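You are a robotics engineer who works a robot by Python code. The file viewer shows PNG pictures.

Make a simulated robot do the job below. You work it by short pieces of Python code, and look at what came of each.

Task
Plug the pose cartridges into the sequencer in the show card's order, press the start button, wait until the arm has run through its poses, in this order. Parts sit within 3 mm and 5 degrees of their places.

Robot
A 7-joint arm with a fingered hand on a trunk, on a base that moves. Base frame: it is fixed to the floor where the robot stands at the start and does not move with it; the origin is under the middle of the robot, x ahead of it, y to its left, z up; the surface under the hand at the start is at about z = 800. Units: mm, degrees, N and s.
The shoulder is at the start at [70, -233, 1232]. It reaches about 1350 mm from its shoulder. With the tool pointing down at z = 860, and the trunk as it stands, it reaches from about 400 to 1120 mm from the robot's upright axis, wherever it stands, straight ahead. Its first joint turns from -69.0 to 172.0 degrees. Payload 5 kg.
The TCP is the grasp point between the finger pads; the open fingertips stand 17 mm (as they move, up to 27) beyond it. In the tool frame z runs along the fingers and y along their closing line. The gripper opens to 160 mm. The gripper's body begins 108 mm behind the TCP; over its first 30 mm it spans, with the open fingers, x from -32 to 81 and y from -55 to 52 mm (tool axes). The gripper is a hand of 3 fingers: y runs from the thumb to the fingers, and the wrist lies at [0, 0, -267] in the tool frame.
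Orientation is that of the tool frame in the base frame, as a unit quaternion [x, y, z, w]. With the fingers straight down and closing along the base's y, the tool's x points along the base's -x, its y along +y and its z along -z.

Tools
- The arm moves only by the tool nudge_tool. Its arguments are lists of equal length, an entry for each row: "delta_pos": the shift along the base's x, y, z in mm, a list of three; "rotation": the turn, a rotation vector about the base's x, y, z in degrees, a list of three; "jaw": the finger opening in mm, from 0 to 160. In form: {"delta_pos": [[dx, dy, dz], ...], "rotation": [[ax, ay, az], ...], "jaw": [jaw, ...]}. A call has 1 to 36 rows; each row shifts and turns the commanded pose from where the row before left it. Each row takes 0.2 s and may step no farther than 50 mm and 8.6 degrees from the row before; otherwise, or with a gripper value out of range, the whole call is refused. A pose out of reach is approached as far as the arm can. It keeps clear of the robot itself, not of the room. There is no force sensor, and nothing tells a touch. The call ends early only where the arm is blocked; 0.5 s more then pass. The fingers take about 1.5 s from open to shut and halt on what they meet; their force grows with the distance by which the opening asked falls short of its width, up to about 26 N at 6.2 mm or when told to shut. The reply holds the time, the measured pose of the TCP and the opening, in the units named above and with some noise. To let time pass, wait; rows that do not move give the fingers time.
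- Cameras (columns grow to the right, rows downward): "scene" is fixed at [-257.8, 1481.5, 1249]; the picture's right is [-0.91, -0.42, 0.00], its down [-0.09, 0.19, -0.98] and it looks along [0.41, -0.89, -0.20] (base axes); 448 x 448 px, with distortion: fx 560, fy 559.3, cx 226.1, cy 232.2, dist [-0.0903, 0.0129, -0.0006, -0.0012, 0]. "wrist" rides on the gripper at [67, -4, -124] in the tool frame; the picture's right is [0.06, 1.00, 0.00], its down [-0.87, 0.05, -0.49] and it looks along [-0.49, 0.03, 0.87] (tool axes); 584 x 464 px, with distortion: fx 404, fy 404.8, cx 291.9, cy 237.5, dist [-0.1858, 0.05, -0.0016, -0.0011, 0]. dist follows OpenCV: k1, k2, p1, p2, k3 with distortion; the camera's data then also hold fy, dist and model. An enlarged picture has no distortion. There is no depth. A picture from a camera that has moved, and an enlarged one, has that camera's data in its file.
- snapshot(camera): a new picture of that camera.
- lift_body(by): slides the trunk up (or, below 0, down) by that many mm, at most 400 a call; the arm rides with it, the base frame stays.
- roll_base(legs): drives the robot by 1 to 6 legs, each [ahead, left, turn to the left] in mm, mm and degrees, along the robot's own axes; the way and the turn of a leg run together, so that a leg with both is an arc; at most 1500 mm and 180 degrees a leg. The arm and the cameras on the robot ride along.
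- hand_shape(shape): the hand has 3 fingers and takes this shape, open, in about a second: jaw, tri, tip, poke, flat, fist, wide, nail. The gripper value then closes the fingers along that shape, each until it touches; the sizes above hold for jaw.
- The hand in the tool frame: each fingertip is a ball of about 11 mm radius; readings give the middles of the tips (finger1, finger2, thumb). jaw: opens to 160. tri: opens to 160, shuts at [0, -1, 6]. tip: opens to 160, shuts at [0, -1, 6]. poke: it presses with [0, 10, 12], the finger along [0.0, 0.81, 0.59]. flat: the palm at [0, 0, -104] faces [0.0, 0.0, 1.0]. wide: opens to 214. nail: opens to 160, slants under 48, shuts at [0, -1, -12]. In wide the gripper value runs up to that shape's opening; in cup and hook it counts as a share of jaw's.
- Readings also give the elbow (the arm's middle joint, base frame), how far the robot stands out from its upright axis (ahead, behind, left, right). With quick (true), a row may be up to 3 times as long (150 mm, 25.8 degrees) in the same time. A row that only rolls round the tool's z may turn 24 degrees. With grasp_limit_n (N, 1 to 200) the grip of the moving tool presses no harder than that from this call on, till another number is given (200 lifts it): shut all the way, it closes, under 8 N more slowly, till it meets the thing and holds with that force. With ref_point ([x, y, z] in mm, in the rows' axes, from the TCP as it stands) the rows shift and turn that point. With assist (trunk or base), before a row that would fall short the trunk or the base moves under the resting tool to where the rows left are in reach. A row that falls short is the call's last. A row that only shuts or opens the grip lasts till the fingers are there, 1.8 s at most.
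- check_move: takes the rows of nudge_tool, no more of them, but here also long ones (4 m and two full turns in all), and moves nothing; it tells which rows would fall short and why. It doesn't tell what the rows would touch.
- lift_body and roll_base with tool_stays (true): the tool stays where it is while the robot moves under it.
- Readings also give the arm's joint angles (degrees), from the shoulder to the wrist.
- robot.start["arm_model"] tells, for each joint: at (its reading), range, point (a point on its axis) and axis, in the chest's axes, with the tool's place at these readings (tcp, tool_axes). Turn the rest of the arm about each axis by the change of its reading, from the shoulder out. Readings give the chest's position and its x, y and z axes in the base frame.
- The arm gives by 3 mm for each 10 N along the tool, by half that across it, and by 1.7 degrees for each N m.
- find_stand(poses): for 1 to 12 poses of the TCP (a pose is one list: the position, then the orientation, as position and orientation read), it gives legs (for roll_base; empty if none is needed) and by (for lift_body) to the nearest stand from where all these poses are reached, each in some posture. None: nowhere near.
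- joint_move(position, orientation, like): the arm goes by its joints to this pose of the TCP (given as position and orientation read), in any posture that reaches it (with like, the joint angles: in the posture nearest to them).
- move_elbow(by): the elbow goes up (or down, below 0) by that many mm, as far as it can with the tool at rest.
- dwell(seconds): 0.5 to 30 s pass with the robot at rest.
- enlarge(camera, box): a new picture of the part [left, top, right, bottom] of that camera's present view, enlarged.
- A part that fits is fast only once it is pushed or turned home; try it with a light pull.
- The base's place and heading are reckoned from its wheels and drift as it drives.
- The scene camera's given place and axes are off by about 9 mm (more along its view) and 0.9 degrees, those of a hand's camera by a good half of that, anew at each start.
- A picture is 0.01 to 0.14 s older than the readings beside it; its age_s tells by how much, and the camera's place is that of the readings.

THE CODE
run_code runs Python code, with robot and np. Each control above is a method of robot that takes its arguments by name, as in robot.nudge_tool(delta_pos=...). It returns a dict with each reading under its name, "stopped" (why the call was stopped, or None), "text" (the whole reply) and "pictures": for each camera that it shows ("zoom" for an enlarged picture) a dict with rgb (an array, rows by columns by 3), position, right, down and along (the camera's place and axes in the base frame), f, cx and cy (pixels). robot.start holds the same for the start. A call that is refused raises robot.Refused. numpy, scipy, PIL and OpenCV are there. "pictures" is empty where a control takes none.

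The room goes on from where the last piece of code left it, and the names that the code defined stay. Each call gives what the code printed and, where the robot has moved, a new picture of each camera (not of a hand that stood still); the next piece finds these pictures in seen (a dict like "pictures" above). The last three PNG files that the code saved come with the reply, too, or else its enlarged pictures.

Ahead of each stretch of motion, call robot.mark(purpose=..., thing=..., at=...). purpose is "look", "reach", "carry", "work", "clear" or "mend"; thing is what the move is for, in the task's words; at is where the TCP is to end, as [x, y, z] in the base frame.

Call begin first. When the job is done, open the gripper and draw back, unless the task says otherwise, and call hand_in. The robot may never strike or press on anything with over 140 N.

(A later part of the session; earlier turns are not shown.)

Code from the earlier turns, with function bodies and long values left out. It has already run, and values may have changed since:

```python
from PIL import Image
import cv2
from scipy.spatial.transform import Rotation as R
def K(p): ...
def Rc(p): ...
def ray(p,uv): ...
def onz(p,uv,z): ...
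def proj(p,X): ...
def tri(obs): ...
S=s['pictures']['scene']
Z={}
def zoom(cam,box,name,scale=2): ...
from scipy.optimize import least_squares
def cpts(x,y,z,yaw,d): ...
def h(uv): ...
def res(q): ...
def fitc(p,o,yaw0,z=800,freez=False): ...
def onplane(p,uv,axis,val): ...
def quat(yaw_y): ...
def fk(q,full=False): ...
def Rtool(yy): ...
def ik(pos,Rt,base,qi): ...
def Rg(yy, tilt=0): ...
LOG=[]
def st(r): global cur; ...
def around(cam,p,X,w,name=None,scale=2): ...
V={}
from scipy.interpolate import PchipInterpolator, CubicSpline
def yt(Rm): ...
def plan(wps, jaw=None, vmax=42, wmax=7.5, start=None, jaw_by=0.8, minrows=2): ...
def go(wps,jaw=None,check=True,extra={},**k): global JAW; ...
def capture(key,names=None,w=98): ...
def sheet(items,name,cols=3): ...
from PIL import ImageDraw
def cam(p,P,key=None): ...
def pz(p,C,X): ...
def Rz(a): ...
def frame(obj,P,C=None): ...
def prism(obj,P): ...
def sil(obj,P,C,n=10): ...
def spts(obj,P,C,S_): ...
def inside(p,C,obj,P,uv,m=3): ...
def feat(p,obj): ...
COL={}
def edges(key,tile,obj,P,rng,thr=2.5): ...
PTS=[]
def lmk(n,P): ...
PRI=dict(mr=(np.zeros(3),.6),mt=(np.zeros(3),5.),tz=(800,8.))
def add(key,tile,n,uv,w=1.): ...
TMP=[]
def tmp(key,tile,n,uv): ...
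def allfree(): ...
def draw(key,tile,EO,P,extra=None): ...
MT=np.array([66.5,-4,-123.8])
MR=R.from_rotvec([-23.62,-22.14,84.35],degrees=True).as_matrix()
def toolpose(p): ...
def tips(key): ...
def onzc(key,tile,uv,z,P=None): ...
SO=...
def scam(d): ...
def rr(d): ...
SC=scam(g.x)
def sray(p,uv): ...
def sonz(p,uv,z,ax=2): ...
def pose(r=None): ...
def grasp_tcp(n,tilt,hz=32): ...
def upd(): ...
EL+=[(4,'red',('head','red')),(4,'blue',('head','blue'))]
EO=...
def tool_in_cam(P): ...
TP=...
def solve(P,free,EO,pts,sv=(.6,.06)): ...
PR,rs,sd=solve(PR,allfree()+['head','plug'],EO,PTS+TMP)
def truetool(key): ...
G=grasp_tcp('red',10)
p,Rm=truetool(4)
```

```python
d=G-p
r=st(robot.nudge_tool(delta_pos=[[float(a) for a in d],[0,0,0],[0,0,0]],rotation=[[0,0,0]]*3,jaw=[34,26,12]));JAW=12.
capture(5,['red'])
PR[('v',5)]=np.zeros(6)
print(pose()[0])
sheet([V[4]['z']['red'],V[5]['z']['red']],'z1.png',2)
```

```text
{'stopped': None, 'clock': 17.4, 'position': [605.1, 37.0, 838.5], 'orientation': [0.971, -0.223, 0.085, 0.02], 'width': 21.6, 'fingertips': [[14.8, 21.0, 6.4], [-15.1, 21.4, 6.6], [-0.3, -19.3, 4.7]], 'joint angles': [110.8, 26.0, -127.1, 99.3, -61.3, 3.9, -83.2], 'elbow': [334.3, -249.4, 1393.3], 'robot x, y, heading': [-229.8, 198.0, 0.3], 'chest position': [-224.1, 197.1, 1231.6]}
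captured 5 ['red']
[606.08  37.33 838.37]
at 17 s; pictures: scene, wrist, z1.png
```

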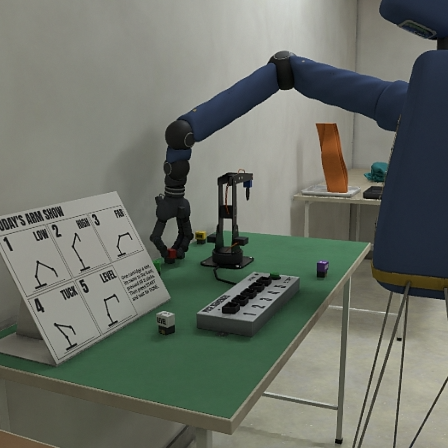

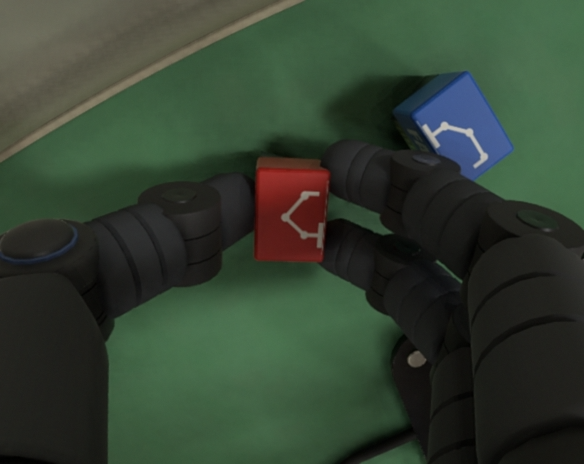

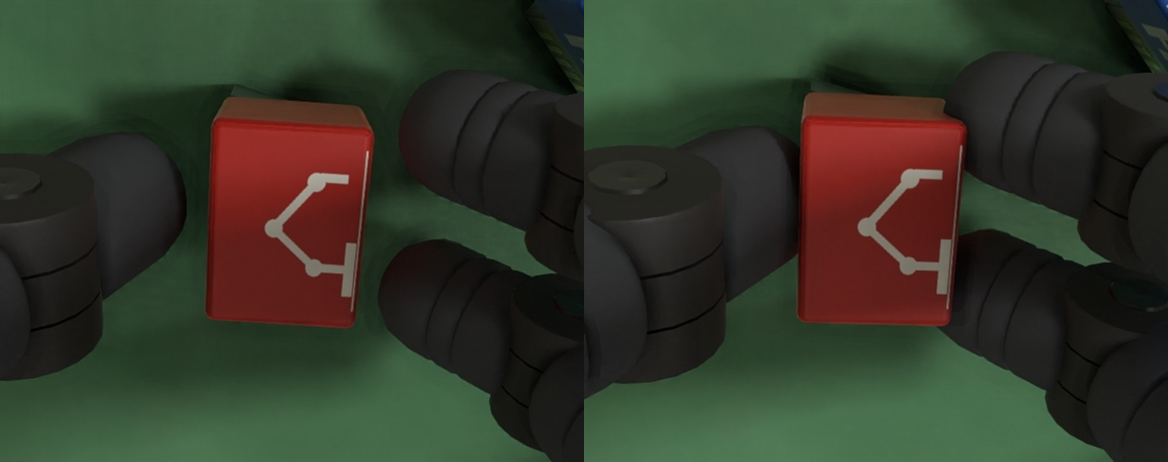

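```python
def init_held(name,key,src):
    C=cam(V[key]['W'],PR,key);o,Rm=frame(('head',src),PR,C)
    PR[name]=np.r_[C[1].T@(o-C[0]),R.from_matrix(C[1].T@Rm).as_rotvec(degrees=True)]
def fit_held(key,tile,name,rngs=(3,2,1,.6,.5),plug=False):
    global PR
    for rng in rngs:
        E=[edges(key,tile,('head',name),PR,rng)]
        PR,rs,sd=solve(PR,[name],E,[])
    C=cam(V[key]['W'],PR,key);o,Rm=frame(('head',name),PR,C)
    ct,cr=tool_in_cam(PR);ot=ct+cr@PR[name][:3];Rt=cr@R.from_rotvec(PR[name][3:],degrees=True).as_matrix()
    print('held: bottom in tool',ot,'head mid in tool',ot+Rt[:,2]*30.2,'| world',o,'yaw/pitch/roll',R.from_matrix(Rm).as_euler('ZYX',degrees=True),'n',len(rs[0]),'med',round(float(np.median(np.abs(rs[0])))*.2,3),'sd',sd[name])
    return E
H=('h','red');COL[H]='red';init_held(H,5,'red');E=fit_held(5,'red',H)
im5=draw(5,'red',E,PR)
def target(i,name,gap):
    # tool pose that puts the held cartridge upright over slot i, its bottom 'gap' above the collar's top
    o,Rs=frame(('slot',i),PR);ct,cr=tool_in_cam(PR)
    ot=ct+cr@PR[name][:3];Rt=cr@R.from_rotvec(PR[name][3:],degrees=True).as_matrix()
    Rw=Rs@Rt.T;return o+[0,0,gap]-Rs[:,0]*PR['plug'][3]-Rw@ot,Rw
T,Rw=target(1,H,25);print(T,yt(Rw))
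sheet([im5],'z1.png',1)
```

```text
held: bottom in tool [-5.79 -1.58 36.84] head mid in tool [-0.92  0.74  7.12] | world [607.37  38.47 801.08] yaw/pitch/roll [-114.79    4.43    0.71] n 49 med 0.043 sd [0.28 0.25 0.29 0.5  0.31 0.61]
[213.97 441.74 913.27] (np.float64(180.9730909193153), np.float64(9.319837324731466), np.float64(-4.409049385477679))
at 17 s; pictures: z1.png
```

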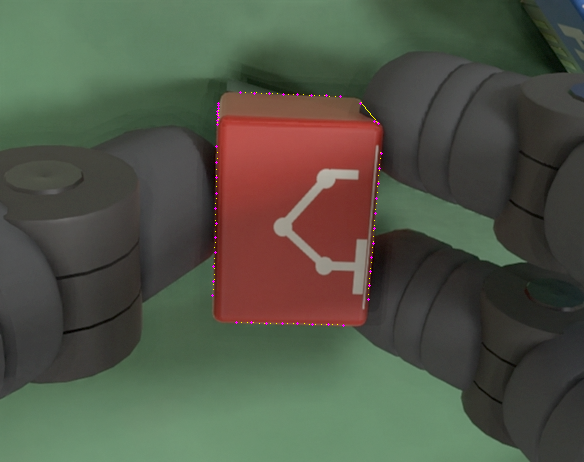

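```python
def plan(wps,jaw=None,vmax=42,wmax=7.5,start=None,jaw_by=0.8,jaw_from=0.,minrows=2):
    p0,Rm0=start or pose();y0,t0,x0=yt(Rm0)
    Q=np.array([list(p0)+[y0,t0,x0]]+[list(w[0])+[w[1],w[2],w[3] if len(w)>3 else 0] for w in wps],float)
    d=np.diff(Q,axis=0);L=np.maximum(np.linalg.norm(d[:,:3],axis=1)/vmax,np.linalg.norm(d[:,3:],axis=1)/wmax)+1e-6
    u=np.r_[0,np.cumsum(L)];sp=PchipInterpolator(u,Q)
    uu=np.linspace(0,u[-1],800);qq=sp(uu);dd=np.diff(qq,axis=0)
    ss=np.r_[0,np.cumsum(np.maximum(np.linalg.norm(dd[:,:3],axis=1)/vmax,np.linalg.norm(dd[:,3:],axis=1)/wmax)+1e-9)]
    n=max(minrows,int(np.ceil(ss[-1]))+2)
    while True:
        w=np.minimum(1,np.minimum(np.arange(1,n+1),np.arange(n,0,-1))/2.6);w=w/w.sum()*ss[-1]
        if w.max()<=1.05: break
        n+=1
    q=sp(np.interp(np.cumsum(w),ss,uu))
    dp=[];dr=[];pp=p0;Rp=Rm0
    for k in q:
        Rk=Rtool(k[3])@R.from_rotvec([k[5],k[4],0],degrees=True).as_matrix()
        dp.append([float(a) for a in k[:3]-pp]);dr.append([float(a) for a in R.from_matrix(Rk@Rp.T).as_rotvec(degrees=True)]);pp=k[:3];Rp=Rk
    j=JAW if jaw is None else jaw
    jj=[float(JAW+(j-JAW)*np.clip(((i+1)/n-jaw_from)/(jaw_by-jaw_from),0,1)) for i in range(n)]
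    return dict(delta_pos=dp,rotation=dr,jaw=jj),q
def yt(Rm):
    # Rm = Rtool(yy) * exp([x,t,0])
    z=Rm[:,2];ax=np.cross([0,0,-1.],z);sn=np.linalg.norm(ax);rv=ax/max(sn,1e-12)*np.arcsin(sn)
    R0_=R.from_rotvec(-rv).as_matrix()@Rm;yy=np.degrees(np.arctan2(R0_[1,1],R0_[0,1]))%360;e=np.degrees(R0_.T@rv)
    return float(yy),float(e[1]),float(e[0])
def pose(r=None):
    if r is not None: return np.array(r['position'],float),R.from_quat(r['orientation']).as_matrix()
    o,Rm=toolpose(robot.snapshot(camera='wrist')['pictures']['wrist'])
    return (o+np.array(cur['position']))/2,Rm
T,Rw=target(1,H,30);a=yt(Rw);p,_=pose()
robot.mark(purpose='carry',thing='LOW cartridge to slot 1',at=[float(x) for x in target(1,H,-15)[0]])
wps=[(p+[-2,2,45],244,10,0),([540,105,935],235,10,-1),([290,365,955],190,a[1],a[2]),(T,*a)]
print(robot.check_move(**plan(wps)[0])['text'])
go(wps)
capture(6,['s1','s2'])
V[6]['z']['held']=zoom('wrist',[170,100,430,306],None)
PR[('v',6)]=np.zeros(6)
E=fit_held(6,'held',H)
E+=[edges(6,'s1',('slot',1),PR,2)]
sheet([draw(6,'held',E,PR),draw(6,'s1',E,PR)],'z1.png',2)
```

```text
every row is in reach
fingertips at the last pose, as now bent (base frame): [[192.0, 425.0, 916.0], [191.0, 455.0, 911.0], [231.0, 441.0, 913.0]]
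{'stopped': None, 'clock': 22.2, 'position': [214.1, 442.1, 917.9], 'orientation': [0.712, -0.696, 0.03, 0.086], 'width': 21.5, 'fingertips': [[15.0, 20.0, 5.8], [-14.7, 20.7, 5.8], [-0.1, -19.7, 3.5]], 'joint angles': [115.9, -11.7, -106.0, 111.6, -66.9, 24.6, 30.6], 'elbow': [332.5, 119.8, 1461.1], 'robot x, y, heading': [-229.8, 198.0, 0.3], 'chest position': [-223.8, 200.2, 1231.2]}
rows 18 yaw/tilt [181.42   9.31  -4.49]
captured 6 ['s1', 's2']
held: bottom in tool [-5.82 -1.54 37.12] head mid in tool [-1.1   0.4   7.35] | world [214.02 440.09 880.7 ] yaw/pitch/roll [-177.8    -0.8     0.29] n 50 med 0.037 sd [0.29 0.25 0.27 0.5  0.31 0.62]
at 22 s; pictures: scene, wrist, z1.png
```

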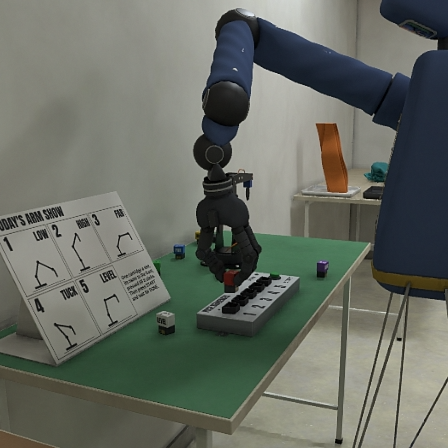

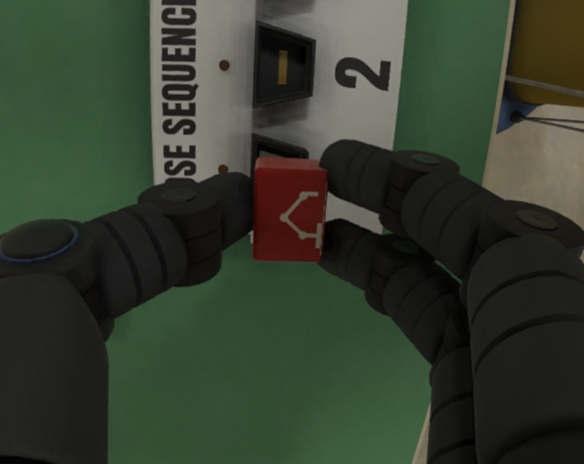

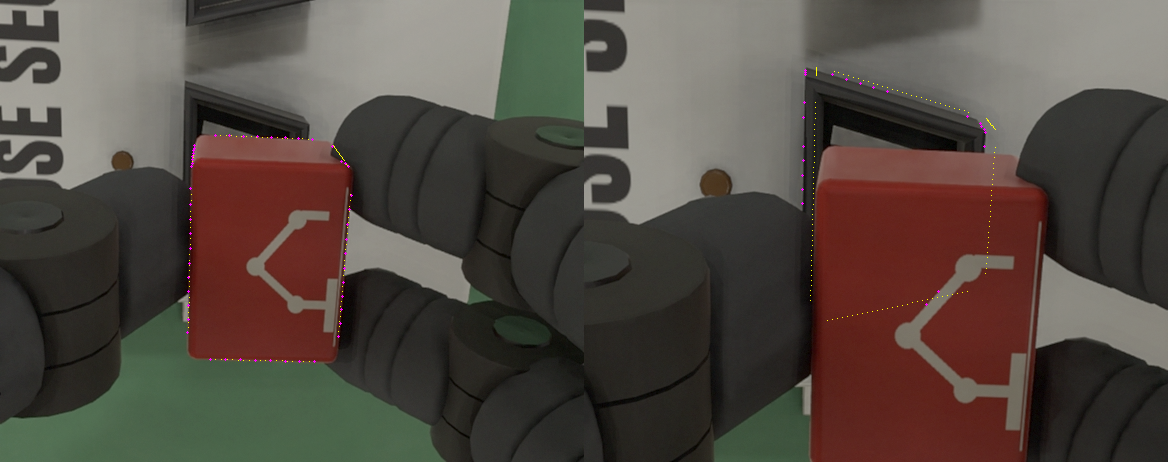

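```python
def find_led(key,tile,i):
    p=V[key]['z'][tile];C=cam(p,PR,key);X=lmk(('led',i),PR);u,v=pz(p,C,X)[0];pm=p['f']/((X-C[0])@C[1][:,2]);w=int(7*pm)
    if not(3*pm<u<584-3*pm and 3*pm<v<462-3*pm): return None
    l,t=max(0,int(u-w)),max(0,int(v-w));im=p['rgb'][t:int(v+w),l:int(u+w)].astype(float)
    sat=(im.max(2)-im.min(2))/(im.max(2)+1);m=((sat>.3)&(im.max(2)>25)).astype(np.uint8)
    m=cv2.morphologyEx(m,cv2.MORPH_CLOSE,np.ones((5,5),np.uint8));n,lab,stt,cen=cv2.connectedComponentsWithStats(m)
    if n<2: return None
    j=1+stt[1:,4].argmax();d=2*np.sqrt(stt[j,4]/np.pi)/pm
    print('led',i,tile,cen[j]+[l,t],'pred',(round(u,1),round(v,1)),'diam',round(d,1));return cen[j]+[l,t] if 3<d<5.5 else None
for i in (1,2):
    uv=find_led(6,'s%d'%i,i)
    if uv is not None: add(6,'s%d'%i,('led',i),uv,1.5)
def locate(key,els,rngs=(2.5,1.2,.6)):
    global PR
    pts=[a for a in PTS if a[0]==key]
    if pts: PR,rs,sd=solve(PR,[('v',key)],[],pts,sv=(1.,.08))
    for rng in rngs:
        E=[edges(key,t,o,PR,rng) for t,o in els]
        PR,rs,sd=solve(PR,[('v',key)],E,pts,sv=(1.,.08))
    print('view corr',PR[('v',key)],sd[('v',key)],[(len(a),round(float(np.median(np.abs(a)))*.2,2)) for a in rs if len(a)])
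    return E
EL+=[(6,'s2',('slot',2))]
E=locate(6,[('s2',('slot',2))],(1.5,.7))
for rng in (.7,):
    EO=[edges(*e,PR,rng) for e in EL]
    PR,rs,sd=solve(PR,allfree()+['head','plug'],EO,PTS+TMP,sv=(.8,.06))
for k in sd:
    if k[0]!='p' or k=='plug': print(k,PR[k],sd[k])
print([(e['key'],e['obj'],len(a),round(float(np.median(np.abs(a)))*.2,2)) for e,a in zip(EO,rs)])
E=fit_held(6,'held',H,(1,.5))+[edges(6,'s1',('slot',1),PR,.7),EO[-1]]
def scene_view(key,name,i,fn,w=44):
    X=frame(('slot',i),PR)[0]+[0,0,22];u,v=proj(S,X)[0];p=zoom('scene',[int(u-w/2),int(v-w/2),int(u+w/2),int(v+w/2)],None)
    im=Image.fromarray((255*(p['rgb']/255.)**.6).astype(np.uint8)).resize((896,896),Image.BICUBIC);d=ImageDraw.Draw(im)
    C=cam(V[key]['W'],PR,key)
    for obj in [('slot',i)]+([('head',name),('plug',name)] if name else []):
        o,Rm=frame(obj,PR,C);Vv,r=prism(obj,PR)
        if r: Vv=Vv+r*np.sign(Vv-Vv.mean(0))*.8
        for a,b in pz(p,SC,o+Vv@Rm.T)*2+.5: d.ellipse([a-2,b-2,a+2,b+2],fill=(255,255,0) if obj[0]=='slot' else (0,255,255))
    im.save(fn);return p
sheet([draw(6,'s1',E,PR),draw(6,'s2',E,PR)],'z1.png',2)
ps=scene_view(6,H,1,'z2.png',56)
```

```text
led 1 s1 [131.38 183.12] pred (np.float64(143.5), np.float64(182.6)) diam 5.1
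led 2 s2 [138.39 201.47] pred (np.float64(150.7), np.float64(200.7)) diam 5.6
view corr [-1.68 -0.43 -1.48  0.01  0.04  0.  ] [0.27 0.27 0.36 0.08 0.08 0.07] [(47, 0.1), (2, 0.21)]
mr [-0.1  -0.43 -0.6 ] [0.06 0.08 0.12]
mt [2.81 4.94 3.63] [0.36 0.34 1.04]
tz [799.85] [1.19]
seq [214.1  441.93 850.83 181.77  52.92] [0.63 0.67 1.11 0.12 0.1 ]
col [25.8  39.9  28.48 14.61] [0.09 0.11 0.06 0.16]
led [28.82 -0.3 ] [0.09 0.33]
red [606.2   37.67 244.26] [0.62 0.6  0.21]
blue [610.53 -27.72 106.79] [0.69 0.65 0.22]
green [570.67 174.14 208.25] [0.68 0.61 0.21]
white [326.61 527.68  78.81] [0.69 0.66 0.23]
('v', 1) [ 0.14  0.38 -0.63 -0.08 -0.04 -0.  ] [0.64 0.59 0.49 0.05 0.05 0.04]
('v', 2) [ 0.11 -0.05  0.86 -0.04  0.02 -0.  ] [0.57 0.54 0.44 0.05 0.05 0.04]
('v', 3) [-0.29 -0.41 -1.32 -0.02 -0.02 -0.02] [0.56 0.55 0.45 0.06 0.06 0.05]
('v', 4) [ 0.57  0.28  1.95 -0.02  0.03  0.02] [0.56 0.55 0.48 0.06 0.06 0.05]
('v', 5) [ 0. -0. -0. -0. -0. -0.] [0.8  0.8  0.8  0.06 0.06 0.06]
('v', 6) [-0.53 -0.2  -0.85  0.    0.01 -0.  ] [0.62 0.61 0.49 0.06 0.06 0.06]
head [31.87 23.87 24.87 17.71  1.46] [0.09 0.08 0.12 0.14 0.11]
plug [20.8  30.8  21.91 -0.28] [0.34 0.17 0.12 0.07]
[(1, ('slot', 1), 57, 0.05), (1, ('slot', 2), 47, 0.04), (1, ('slot', 3), 49, 0.04), (1, ('slot', 4), 57, 0.03), (1, ('slot', 5), 57, 0.03), (2, ('slot', 5), 54, 0.07), (3, ('head', 'red'), 54, 0.03), (3, ('head', 'blue'), 49, 0.05), (1, ('head', 'white'), 54, 0.06), (2, ('head', 'white'), 54, 0.07), (1, ('head', 'green'), 54, 0.05), (2, ('head', 'green'), 53, 0.04), (1, ('plug', 'white'), 7, 0.17), (2, ('plug', 'white'), 12, 0.09), (1, ('plug', 'green'), 27, 0.06), (4, ('head', 'red'), 54, 0.04), (4, ('head', 'blue'), 42, 0.05), (6, ('slot', 2), 47, 0.08)]
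held: bottom in tool [-6.19 -1.57 37.6 ] head mid in tool [-1.4   0.44  7.85] | world [213.43 440.19 879.32] yaw/pitch/roll [-178.02   -0.68    0.18] n 51 med 0.041 sd [0.29 0.25 0.27 0.5  0.32 0.62]
at 22 s; pictures: z1.png, z2.png
```

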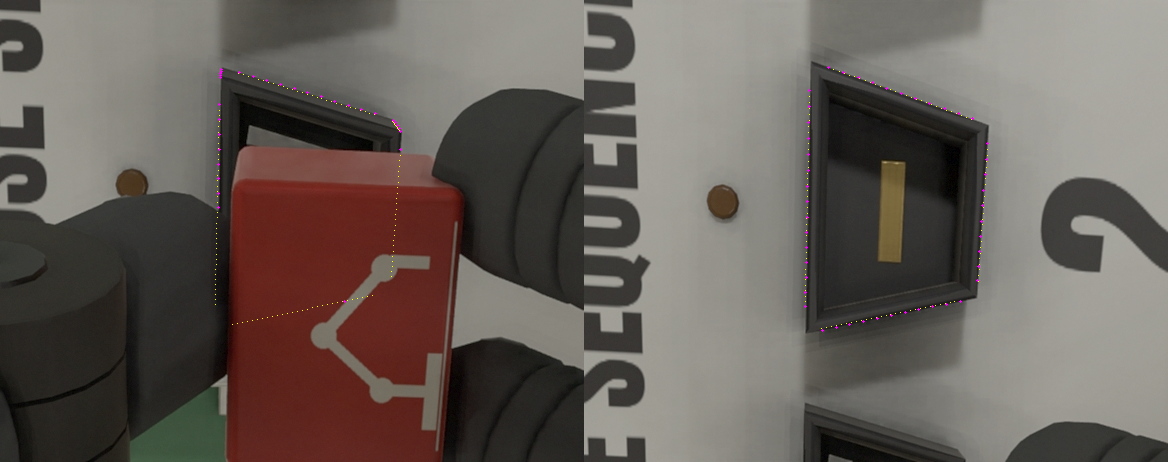

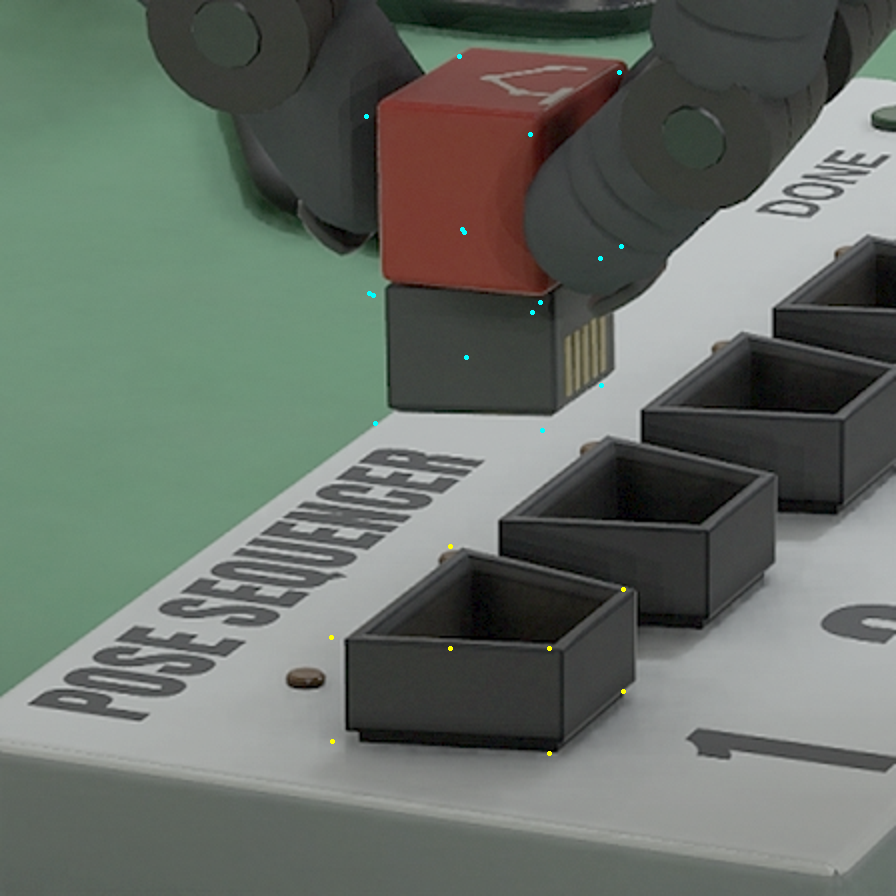

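```python
def cam(p,P,key=None):
    Rm=Rc(p);u,_,vt=np.linalg.svd(Rm);Rm=u@vt;o=np.array(p['position'],float)
    if key=='S':
        d=P['scam'];return o+d[:3],R.from_rotvec(d[3:],degrees=True).as_matrix()@Rm
    if key is not None and ('v',key) in P:
        d=P[('v',key)];o=o+d[:3];Rm=R.from_rotvec(d[3:],degrees=True).as_matrix()@Rm
    return o+Rm@P['mt'],Rm@R.from_rotvec(P['mr'],degrees=True).as_matrix()
PR['scam']=np.array([-5.86,-5.54,.83,.15,-.13,.49]);PRI['scam']=(np.zeros(6),np.array([10,10,10,1,1,1.]))
V['S']=dict(z=dict(white=Z['s_white'],redblue=Z['s_redblue'],yellow=Z['s_yellow'],seq=Z['s_seq'],h6=ps))
for n,uv in [(('cor',1,3),(130,584)),(('cor',1,0),(283,592)),(('cor',1,1),(332,546)),(('cor',1,2),(212,520)),(('cor',5,3),(516,284)),(('cor',5,0),(644,289)),(('cor',5,1),(688,256)),(('cor',5,2),(580,236)),(('p','done'),(520,214))]: add('S','seq',n,h(uv),.7)
for n,uv in [(('cor',1,3),(345,637)),(('cor',1,0),(564,649)),(('cor',1,1),(637,589)),(('cor',1,2),(464,547)),(('cor',2,3),(499,520)),(('cor',2,0),(709,530)),(('cor',2,1),(777,474)),(('cor',2,2),(611,435))]: add('S','h6',n,h(uv),.8)
def tofree(name,key,fname):
    C=cam(V[key]['W'],PR,key);o,Rm=frame(('head',name),PR,C);z=Rm[:,2];ax=np.cross([0,0,1.],z);rv=ax/np.linalg.norm(ax)*np.arcsin(np.linalg.norm(ax))
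    R1=R.from_rotvec(-rv).as_matrix()@Rm;PR[fname]=np.r_[o,np.degrees(np.arctan2(R1[1,0],R1[0,0]))%360,np.degrees(rv[:2])];COL[fname]=COL[name]
F6=('f',6);tofree(H,6,F6)
PR,rs,sd=solve(PR,['scam'],[],[a for a in PTS if a[0]=='S']+[('S',t,n,h(uv),3.) for (p_,n,uv) in SO[:17] for t in ['white' if p_ is Z['s_white'] else 'redblue']])
print(PR['scam'])
EL+=[('S','white',('head','white')),('S','white',('plug','white')),('S','redblue',('head','red')),('S','redblue',('plug','red')),('S','redblue',('head','blue')),('S','yellow',('head','yellow')),('S','h6',('head',F6)),('S','h6',('plug',F6)),(6,'held',('head',F6))]
def BA(rngs=(.7,),show=True):
    global PR,EO,SC
    for rng in rngs:
        EO=[edges(*e,PR,rng) for e in EL]
        used={e[0] for e in EL}|{a[0] for a in PTS}
        fr=[k for k in allfree() if not(k[0]=='v' and k[1] not in used)]+['head','plug','scam','yellow']+list({e[2][1] for e in EL if isinstance(e[2][1],tuple)})
        PR,rs,sd=solve(PR,fr,EO,PTS+TMP,sv=(.8,.06))
    SC=cam(S,PR,'S');upd()
    if show:
        for k in sd:
            if k[0]!='p' or k=='plug': print(k,PR[k],sd[k])
        print([(e['key'],e['obj'],len(a),round(float(np.median(np.abs(a)))*.2,2)) for e,a in zip(EO,rs) if len(a)])
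BA((2.5,1.2,.7))
sheet([draw('S',t,EO,PR) for t in ('white','redblue','yellow','h6')],'z1.png',2)
```

```text
[ 1.49 -5.07 -0.25  0.1  -0.05  0.27]
mr [-0.17 -0.34 -0.51] [0.05 0.07 0.1 ]
mt [2.5  4.7  3.19] [0.34 0.33 1.02]
tz [800.8] [1.11]
seq [213.86 441.99 850.99 181.75  52.86] [0.61 0.65 1.08 0.1  0.09]
col [25.86 39.93 28.47 14.57] [0.08 0.1  0.05 0.16]
led [28.82 -0.02] [0.09 0.29]
red [606.52  37.43 244.16] [0.6  0.59 0.18]
blue [610.71 -27.99 106.85] [0.67 0.64 0.2 ]
green [569.99 174.41 208.22] [0.58 0.56 0.19]
white [326.4  527.76  78.73] [0.66 0.63 0.21]
('v', 1) [-0.31  0.15 -0.86 -0.12 -0.05  0.  ] [0.63 0.58 0.48 0.05 0.05 0.04]
('v', 2) [ 0.22  0.19  0.37 -0.04  0.    0.03] [0.53 0.5  0.42 0.05 0.05 0.04]
('v', 3) [-0.07 -0.45 -1.21 -0.03 -0.04 -0.03] [0.55 0.54 0.43 0.06 0.06 0.05]
('v', 4) [ 0.65  0.06  2.02 -0.03  0.03  0.  ] [0.55 0.54 0.46 0.06 0.06 0.05]
('v', 6) [-0.48  0.1  -0.32  0.01  0.06 -0.03] [0.61 0.59 0.43 0.06 0.06 0.05]
head [31.79 23.83 24.59 17.54  1.38] [0.08 0.06 0.07 0.06 0.1 ]
plug [21.31 31.06 21.72 -0.25] [0.19 0.16 0.09 0.06]
scam [ 0.11 -6.4  -0.57  0.16 -0.19  0.29] [2.27 2.48 1.29 0.02 0.05 0.1 ]
yellow [ 644.97 -240.84   96.21] [1.02 0.98 0.55]
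('f', 6) [213.23 440.44 881.48 181.72   0.54   1.21] [0.61 0.66 1.07 0.23 0.22 0.21]
[(1, ('slot', 1), 53, 0.03), (1, ('slot', 2), 47, 0.04), (1, ('slot', 3), 48, 0.03), (1, ('slot', 4), 57, 0.04), (1, ('slot', 5), 57, 0.05), (2, ('slot', 5), 54, 0.08), (3, ('head', 'red'), 54, 0.05), (3, ('head', 'blue'), 44, 0.07), (1, ('head', 'white'), 54, 0.06), (2, ('head', 'white'), 51, 0.07), (1, ('head', 'green'), 54, 0.07), (2, ('head', 'green'), 53, 0.03), (1, ('plug', 'white'), 7, 0.21), (2, ('plug', 'white'), 13, 0.07), (1, ('plug', 'green'), 26, 0.07), (4, ('head', 'red'), 54, 0.06), (4, ('head', 'blue'), 42, 0.05), (6, ('slot', 2), 46, 0.07), ('S', ('head', 'white'), 54, 0.05), ('S', ('plug', 'white'), 30, 0.04), ('S', ('head', 'red'), 52, 0.05), ('S', ('plug', 'red'), 28, 0.11), ('S', ('head', 'blue'), 48, 0.08), ('S', ('head', 'yellow'), 52, 0.05), ('S', ('head', ('f', 6)), 36, 0.06), ('S', ('plug', ('f', 6)), 27, 0.08), (6, ('head', ('f', 6)), 46, 0.05)]
at 22 s; pictures: z1.png
```

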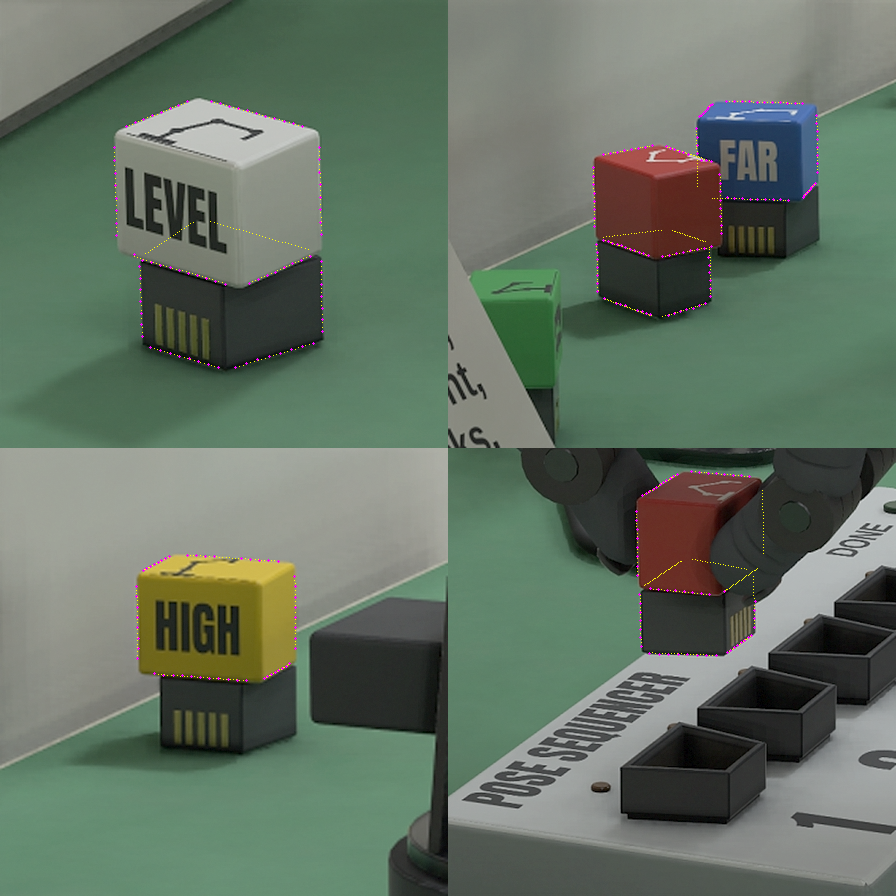

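```python
def slot_goal(i,gap):
    o,Rs=frame(('slot',i),PR);return o+[0,0,gap]-Rs[:,0]*PR['plug'][3],Rs
def offs(F,i):
    o,Rm=frame(('head',F),PR);g,Rs=slot_goal(i,0)
    print('plug bottom - mouth',o-g,'rot',R.from_matrix(Rm@Rs.T).as_rotvec(degrees=True))
def corr(F,key,i,gap):
    o,Rm=frame(('head',F),PR);g,Rs=slot_goal(i,gap);dR=Rs@Rm.T;t,_=truetool(key)
    return g+dR@(t-o)-t,R.from_matrix(dR).as_rotvec(degrees=True)
def rows(dps,drs=None,jaw=None,**k):
    global JAW
    n=len(dps);drs=drs if drs is not None else [[0,0,0]]*n;jaw=jaw if jaw is not None else [JAW]*n
    r=st(robot.nudge_tool(delta_pos=[[float(a) for a in d] for d in dps],rotation=[[float(a) for a in d] for d in drs],jaw=[float(j) for j in jaw],**k));JAW=float(jaw[-1]);return r
def stile(i,name,w=56,dz=18):
    X=frame(('slot',i),PR)[0]+[0,0,dz];u,v=proj(S,X)[0];V['S']['z'][name]=zoom('scene',[int(u-w/2),int(v-w/2),int(u+w/2),int(v+w/2)],None)
def measure(key,H,i,others,leds,rngs=(2.,1.,.6),usescene=True,refit=True):
    # camera against the slots, then the held cartridge from both cameras
    global PR
    capture(key,['s%d'%j for j in set(others)|set(leds)|{i}]);V[key]['z']['held']=zoom('wrist',[160,100,430,314],None);PR[('v',key)]=np.zeros(6)
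    for j in leds:
        if 's%d'%j in V[key]['z']:
            uv=find_led(key,'s%d'%j,j)
            if uv is not None: add(key,'s%d'%j,('led',j),uv,1.5)
    els=[('s%d'%j,('slot',j)) for j in others if 's%d'%j in V[key]['z']]
    E=locate(key,els,(2,1,.6))
    if refit: fit_held(key,'held',H,(2,1,.5))
    F=('f',key);tofree(H,key,F);offs(F,i);stile(i,'h%d'%key)
    for rng in rngs:
        E2=[edges(key,'held',('head',F),PR,min(rng,1.))]+([edges('S','h%d'%key,('head',F),PR,rng),edges('S','h%d'%key,('plug',F),PR,rng)] if usescene else [])
        PR,rs,sd=solve(PR,[F,('v',key)],E+E2,[a for a in PTS if a[0]==key],sv=(1.,.08))
    print('joint',[(len(a),round(float(np.median(np.abs(a)))*.2,2)) for a in rs if len(a)],sd[F]);offs(F,i)
    Es=[edges('S','h%d'%key,('slot',i),PR,.5)];Ew=[edges(key,'held',('slot',i),PR,.5)]
    ims=[draw(key,'held',E2+Ew,PR)]+[draw(key,t,E,PR) for t,o in els[:1]]+[draw('S','h%d'%key,E2+Es,PR)]
    sheet(ims,'z1.png',3);return F
offs(F6,1);d,rv=corr(F6,6,1,3.5);print(d,rv)
w=np.array([.35,.4,.25,0]);wz=np.array([.2,.35,.3,.15])
rows([[d[0]*a,d[1]*a,d[2]*b] for a,b in zip(w,wz)],[rv*a for a in w])
F=measure(7,H,1,[1,2],[1,2])
```

```text
plug bottom - mouth [-0.39 -1.55 30.49] rot [ 0.54  1.21 -0.03]
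[ -0.38   1.89 -26.96] [-0.54 -1.21  0.03]
{'stopped': None, 'clock': 23.3, 'position': [211.2, 445.0, 891.4], 'orientation': [0.712, -0.696, 0.041, 0.082], 'width': 21.5, 'fingertips': [[15.0, 20.0, 5.8], [-14.7, 20.7, 5.8], [-0.1, -19.7, 3.5]], 'joint angles': [114.5, -13.4, -107.5, 111.2, -66.8, 22.1, 31.5], 'elbow': [336.6, 138.6, 1442.2], 'robot x, y, heading': [-229.8, 198.0, 0.3], 'chest position': [-223.7, 200.3, 1231.2]}
captured 7 ['s1', 's2']
led 1 s1 [139.24 178.56] pred (np.float64(145.7), np.float64(182.4)) diam 3.2
led 2 s2 [144.32 169.23] pred (np.float64(147.7), np.float64(165.1)) diam 5.6
view corr [-0.33 -0.76 -0.3   0.02  0.01 -0.02] [0.24 0.24 0.23 0.08 0.08 0.06] [(28, 0.04), (46, 0.06), (2, 0.81)]
held: bottom in tool [-5.68 -1.49 36.77] head mid in tool [-1.01  0.44  6.99] | world [212.19 442.32 855.07] yaw/pitch/roll [-178.05    0.31    0.97] n 50 med 0.044 sd [0.29 0.25 0.28 0.51 0.32 0.64]
plug bottom - mouth [-1.42  0.33  4.08] rot [-0.96 -0.34  0.19]
joint [(28, 0.02), (46, 0.07), (49, 0.05), (36, 0.04), (15, 0.15), (2, 0.79)] [0.1  0.13 0.05 0.18 0.22 0.18]
plug bottom - mouth [-1.48  0.62  5.51] rot [ 0.2  -0.05  0.05]
at 23 s; pictures: scene, wrist, z1.png
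```

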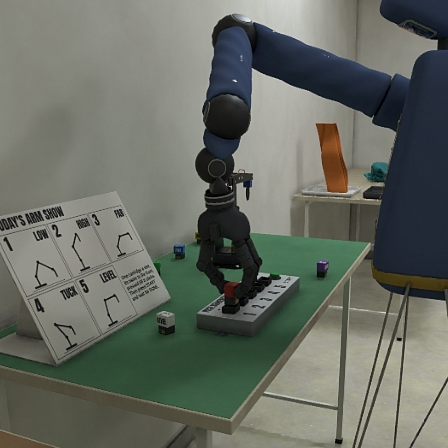

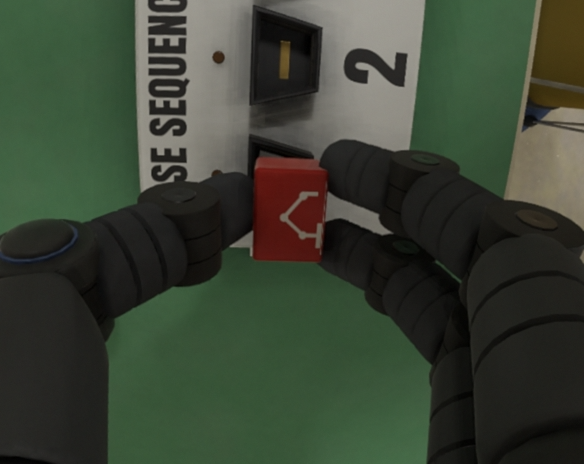

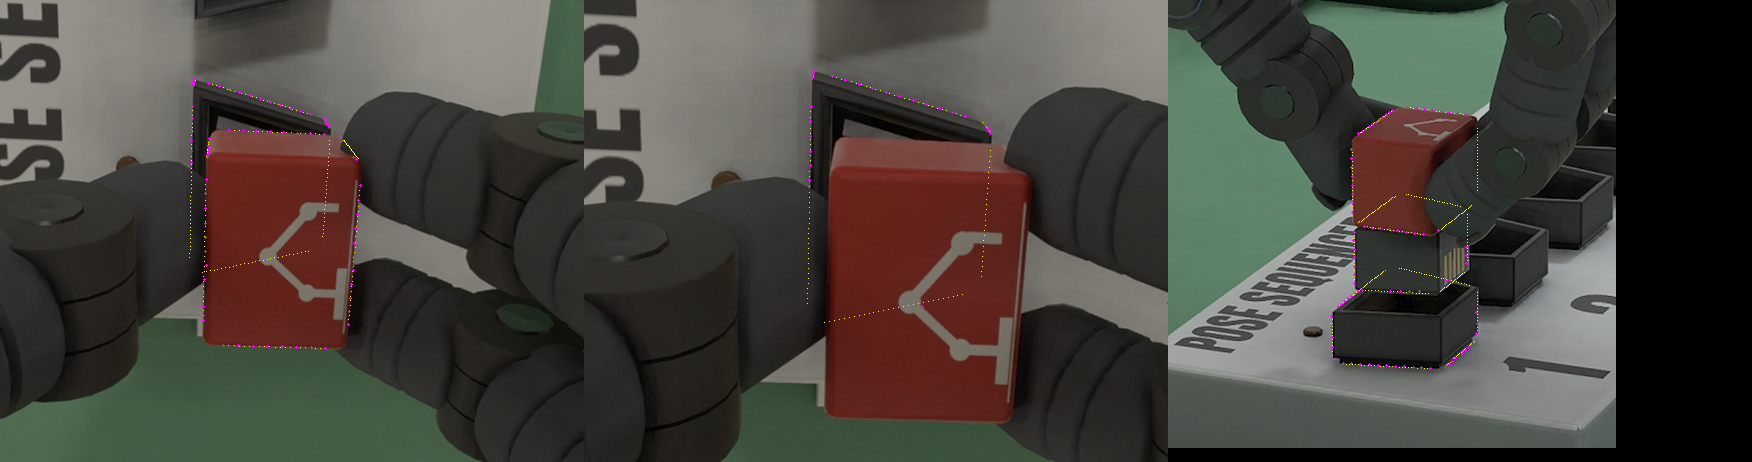

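```python
PTS[:]=[a for a in PTS if not(a[0]==7 and a[2][0]=='led')]
_fl=find_led
def find_led(key,tile,i):
    p=V[key]['z'][tile];C=cam(p,PR,key);X=lmk(('led',i),PR);u,v=pz(p,C,X)[0];pm=p['f']/((X-C[0])@C[1][:,2]);w=int(7*pm)
    if not(3*pm<u<584-3*pm and 3*pm<v<462-3*pm): return None
    l,t=max(0,int(u-w)),max(0,int(v-w));im=p['rgb'][t:int(v+w),l:int(u+w)].astype(float)
    sat=(im.max(2)-im.min(2))/(im.max(2)+1);m=((sat>.3)&(im.max(2)>25)).astype(np.uint8)
    m=cv2.morphologyEx(m,cv2.MORPH_CLOSE,np.ones((5,5),np.uint8));n,lab,stt,cen=cv2.connectedComponentsWithStats(m)
    if n<2: return None
    j=1+stt[1:,4].argmax();d=2*np.sqrt(stt[j,4]/np.pi)/pm
    return cen[j]+[l,t] if 5.05<d<6 else None
robot.mark(purpose='work',thing='press LOW cartridge into slot 1',at=[float(x) for x in truetool(7)[0]+[1.5,-.6,-22]])
rows([[1.2,-.5,-1.5],[.4,-.1,-2.5],[0,0,-3.5],[0,0,-3.5],[0,0,-2]])
F=measure(8,H,1,[1,2],[2])
```

```text
{'stopped': None, 'clock': 24.6, 'position': [214.9, 442.6, 879.6], 'orientation': [0.712, -0.696, 0.04, 0.081], 'width': 21.5, 'fingertips': [[15.0, 20.0, 5.8], [-14.7, 20.7, 5.8], [-0.1, -19.7, 3.5]], 'joint angles': [113.6, -13.5, -108.4, 111.0, -66.5, 21.1, 31.3], 'elbow': [335.9, 135.0, 1435.2], 'robot x, y, heading': [-229.8, 198.0, 0.3], 'chest position': [-223.9, 200.3, 1231.3]}
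captured 8 ['s1', 's2']
view corr [ 0.66 -0.93  0.5   0.01 -0.01 -0.03] [0.22 0.23 0.22 0.08 0.08 0.06] [(22, 0.04), (44, 0.05), (2, 0.04)]
held: bottom in tool [-5.8  -1.46 36.56] head mid in tool [-0.98  0.44  6.81] | world [214.24 441.5  843.77] yaw/pitch/roll [-178.09    0.11    0.55] n 50 med 0.062 sd [0.3  0.26 0.28 0.51 0.32 0.65]
plug bottom - mouth [ 0.62 -0.48 -7.22] rot [-0.55 -0.13  0.15]
joint [(22, 0.01), (44, 0.06), (48, 0.04), (36, 0.01), (5, 0.02), (2, 0.05)] [0.12 0.13 0.05 0.18 0.21 0.21]
plug bottom - mouth [ 0.49 -0.26 -6.06] rot [0.47 0.16 0.05]
at 25 s; pictures: scene, wrist, z1.png
```

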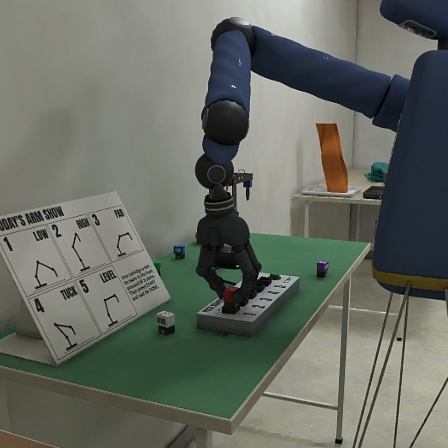

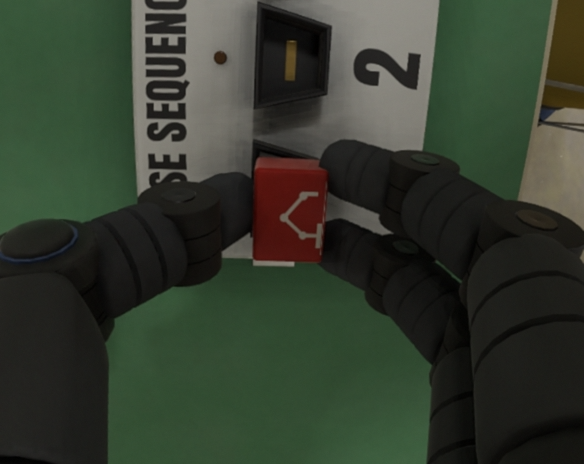

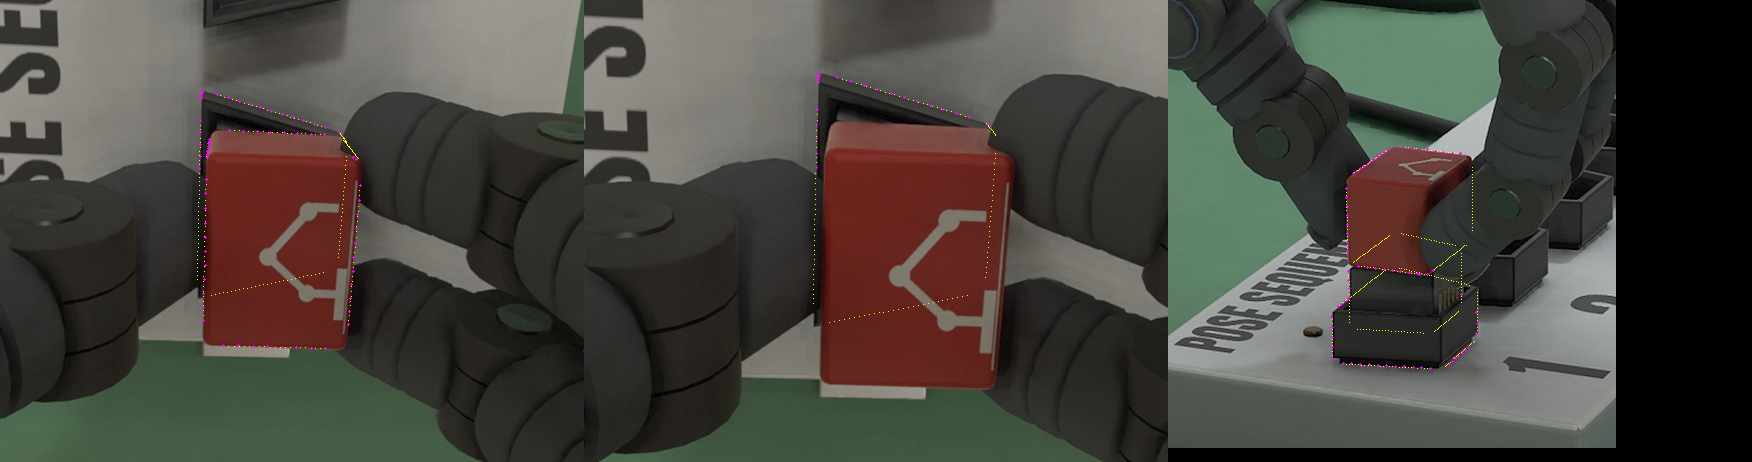

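```python
rows([[-.3,.1,-3.5],[0,0,-3.5],[0,0,-3],[0,0,-2],[0,0,-2],[0,0,0]])
F=measure(9,H,1,[1,2],[2])
```

```text
{'stopped': None, 'clock': 25.8, 'position': [214.9, 444.2, 872.1], 'orientation': [0.712, -0.697, 0.038, 0.08], 'width': 22.9, 'fingertips': [[14.9, 20.6, 5.4], [-15.0, 21.0, 5.0], [0.4, -18.8, 3.2]], 'joint angles': [112.9, -13.8, -108.9, 110.6, -66.4, 20.5, 31.2], 'elbow': [338.8, 140.9, 1428.6], 'robot x, y, heading': [-229.8, 198.0, 0.3], 'chest position': [-226.9, 200.5, 1231.4]}
captured 9 ['s1', 's2']
view corr [-0.29 -0.78  0.28  0.01  0.02 -0.03] [0.21 0.22 0.21 0.08 0.08 0.06] [(21, 0.04), (44, 0.05), (2, 0.05)]
held: bottom in tool [-5.33 -1.22 34.93] head mid in tool [-0.68  0.95  5.17] | world [214.22 441.62 837.53] yaw/pitch/roll [-178.06    0.77    0.89] n 50 med 0.059 sd [0.3  0.26 0.28 0.52 0.31 0.65]
plug bottom - mouth [  0.61  -0.37 -13.46] rot [-0.87 -0.8   0.18]
joint [(21, 0.02), (44, 0.06), (48, 0.03), (35, 0.02), (1, 0.04), (2, 0.06)] [0.15 0.13 0.05 0.18 0.23 0.27]
plug bottom - mouth [  0.46  -0.15 -12.74] rot [-0.05 -0.49  0.11]
at 26 s; pictures: scene, wrist, z1.png
```

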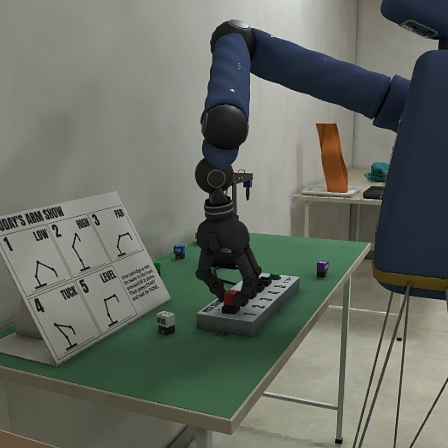

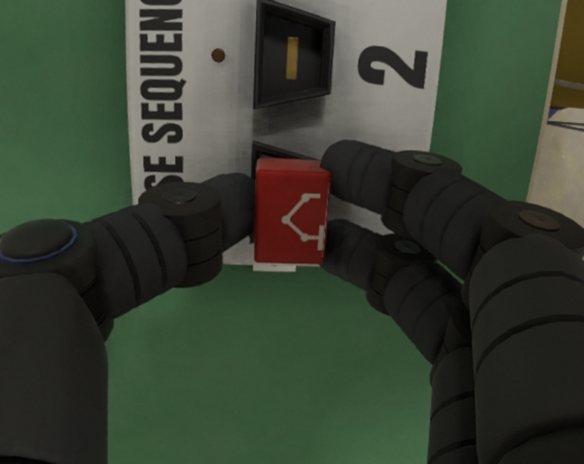

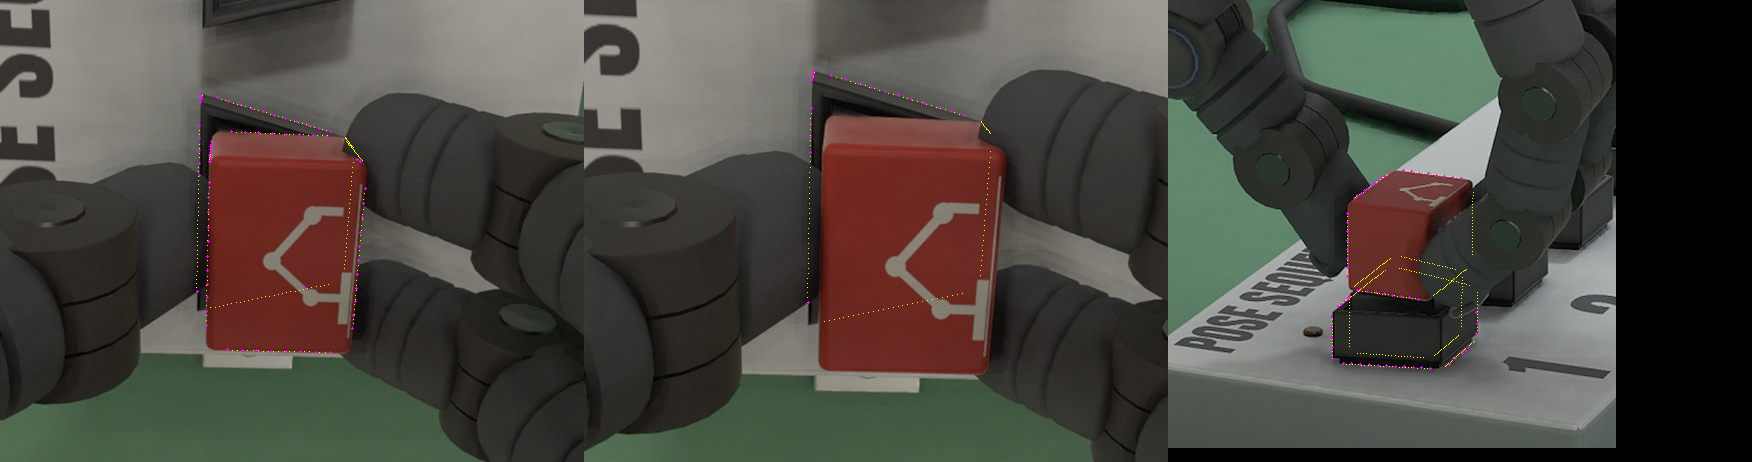

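```python
def gold(key,tile,i):
    p=V[key]['z'][tile];C=cam(p,PR,key);X=frame(('slot',i),PR)[0]+[0,0,-13];u,v=pz(p,C,X)[0]
    im=p['rgb'].astype(float);m=((im[...,0]-im[...,2])>30)&(im[...,0]>im[...,1]);n,lab,stt,cen=cv2.connectedComponentsWithStats(m.astype(np.uint8))
    js=[j for j in range(1,n) if stt[j,4]>300];j=min(js,key=lambda j:np.linalg.norm(cen[j]-[u,v]))
    d=C[1]@[(cen[j][0]-p['cx'])/p['f'],(cen[j][1]-p['cy'])/p['f'],1];o,Rs=frame(('slot',i),PR)
    return Rs.T@(C[0]-o),Rs.T@d/np.linalg.norm(d)
rr_=[gold(1,'s%d'%i,i) for i in range(1,6)]+[gold(2,'s5',5),gold(6,'s2',2),gold(7,'s2',2),gold(9,'s2',2)]
A_=sum(np.eye(3)-np.outer(v,v) for o,v in rr_);b_=sum((np.eye(3)-np.outer(v,v))@o for o,v in rr_);X=np.linalg.solve(A_,b_)
print('gold contact in slot frame',X,[round(float(np.linalg.norm(np.cross(X-o,v))),2) for o,v in rr_])
u,v=proj(S,frame(('slot',1),PR)[0])[0]
p=zoom('scene',[int(u-18),int(v-20),int(u+18),int(v+16)],None)
Image.fromarray((255*(p['rgb']/255.)**.55).astype(np.uint8)).resize((896,896),Image.BICUBIC).save('z1.png')
p=V[9]['z']['s2'];Image.fromarray((255*(p['rgb']/255.)**.55).astype(np.uint8)).resize((1168,924),Image.BICUBIC).save('z2.png')
```

```text
gold contact in slot frame [  0.07   0.07 -13.28] [0.09, 0.02, 0.09, 0.14, 0.23, 0.24, 0.12, 0.12, 0.16]
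at 26 s; pictures: z1.png, z2.png
```

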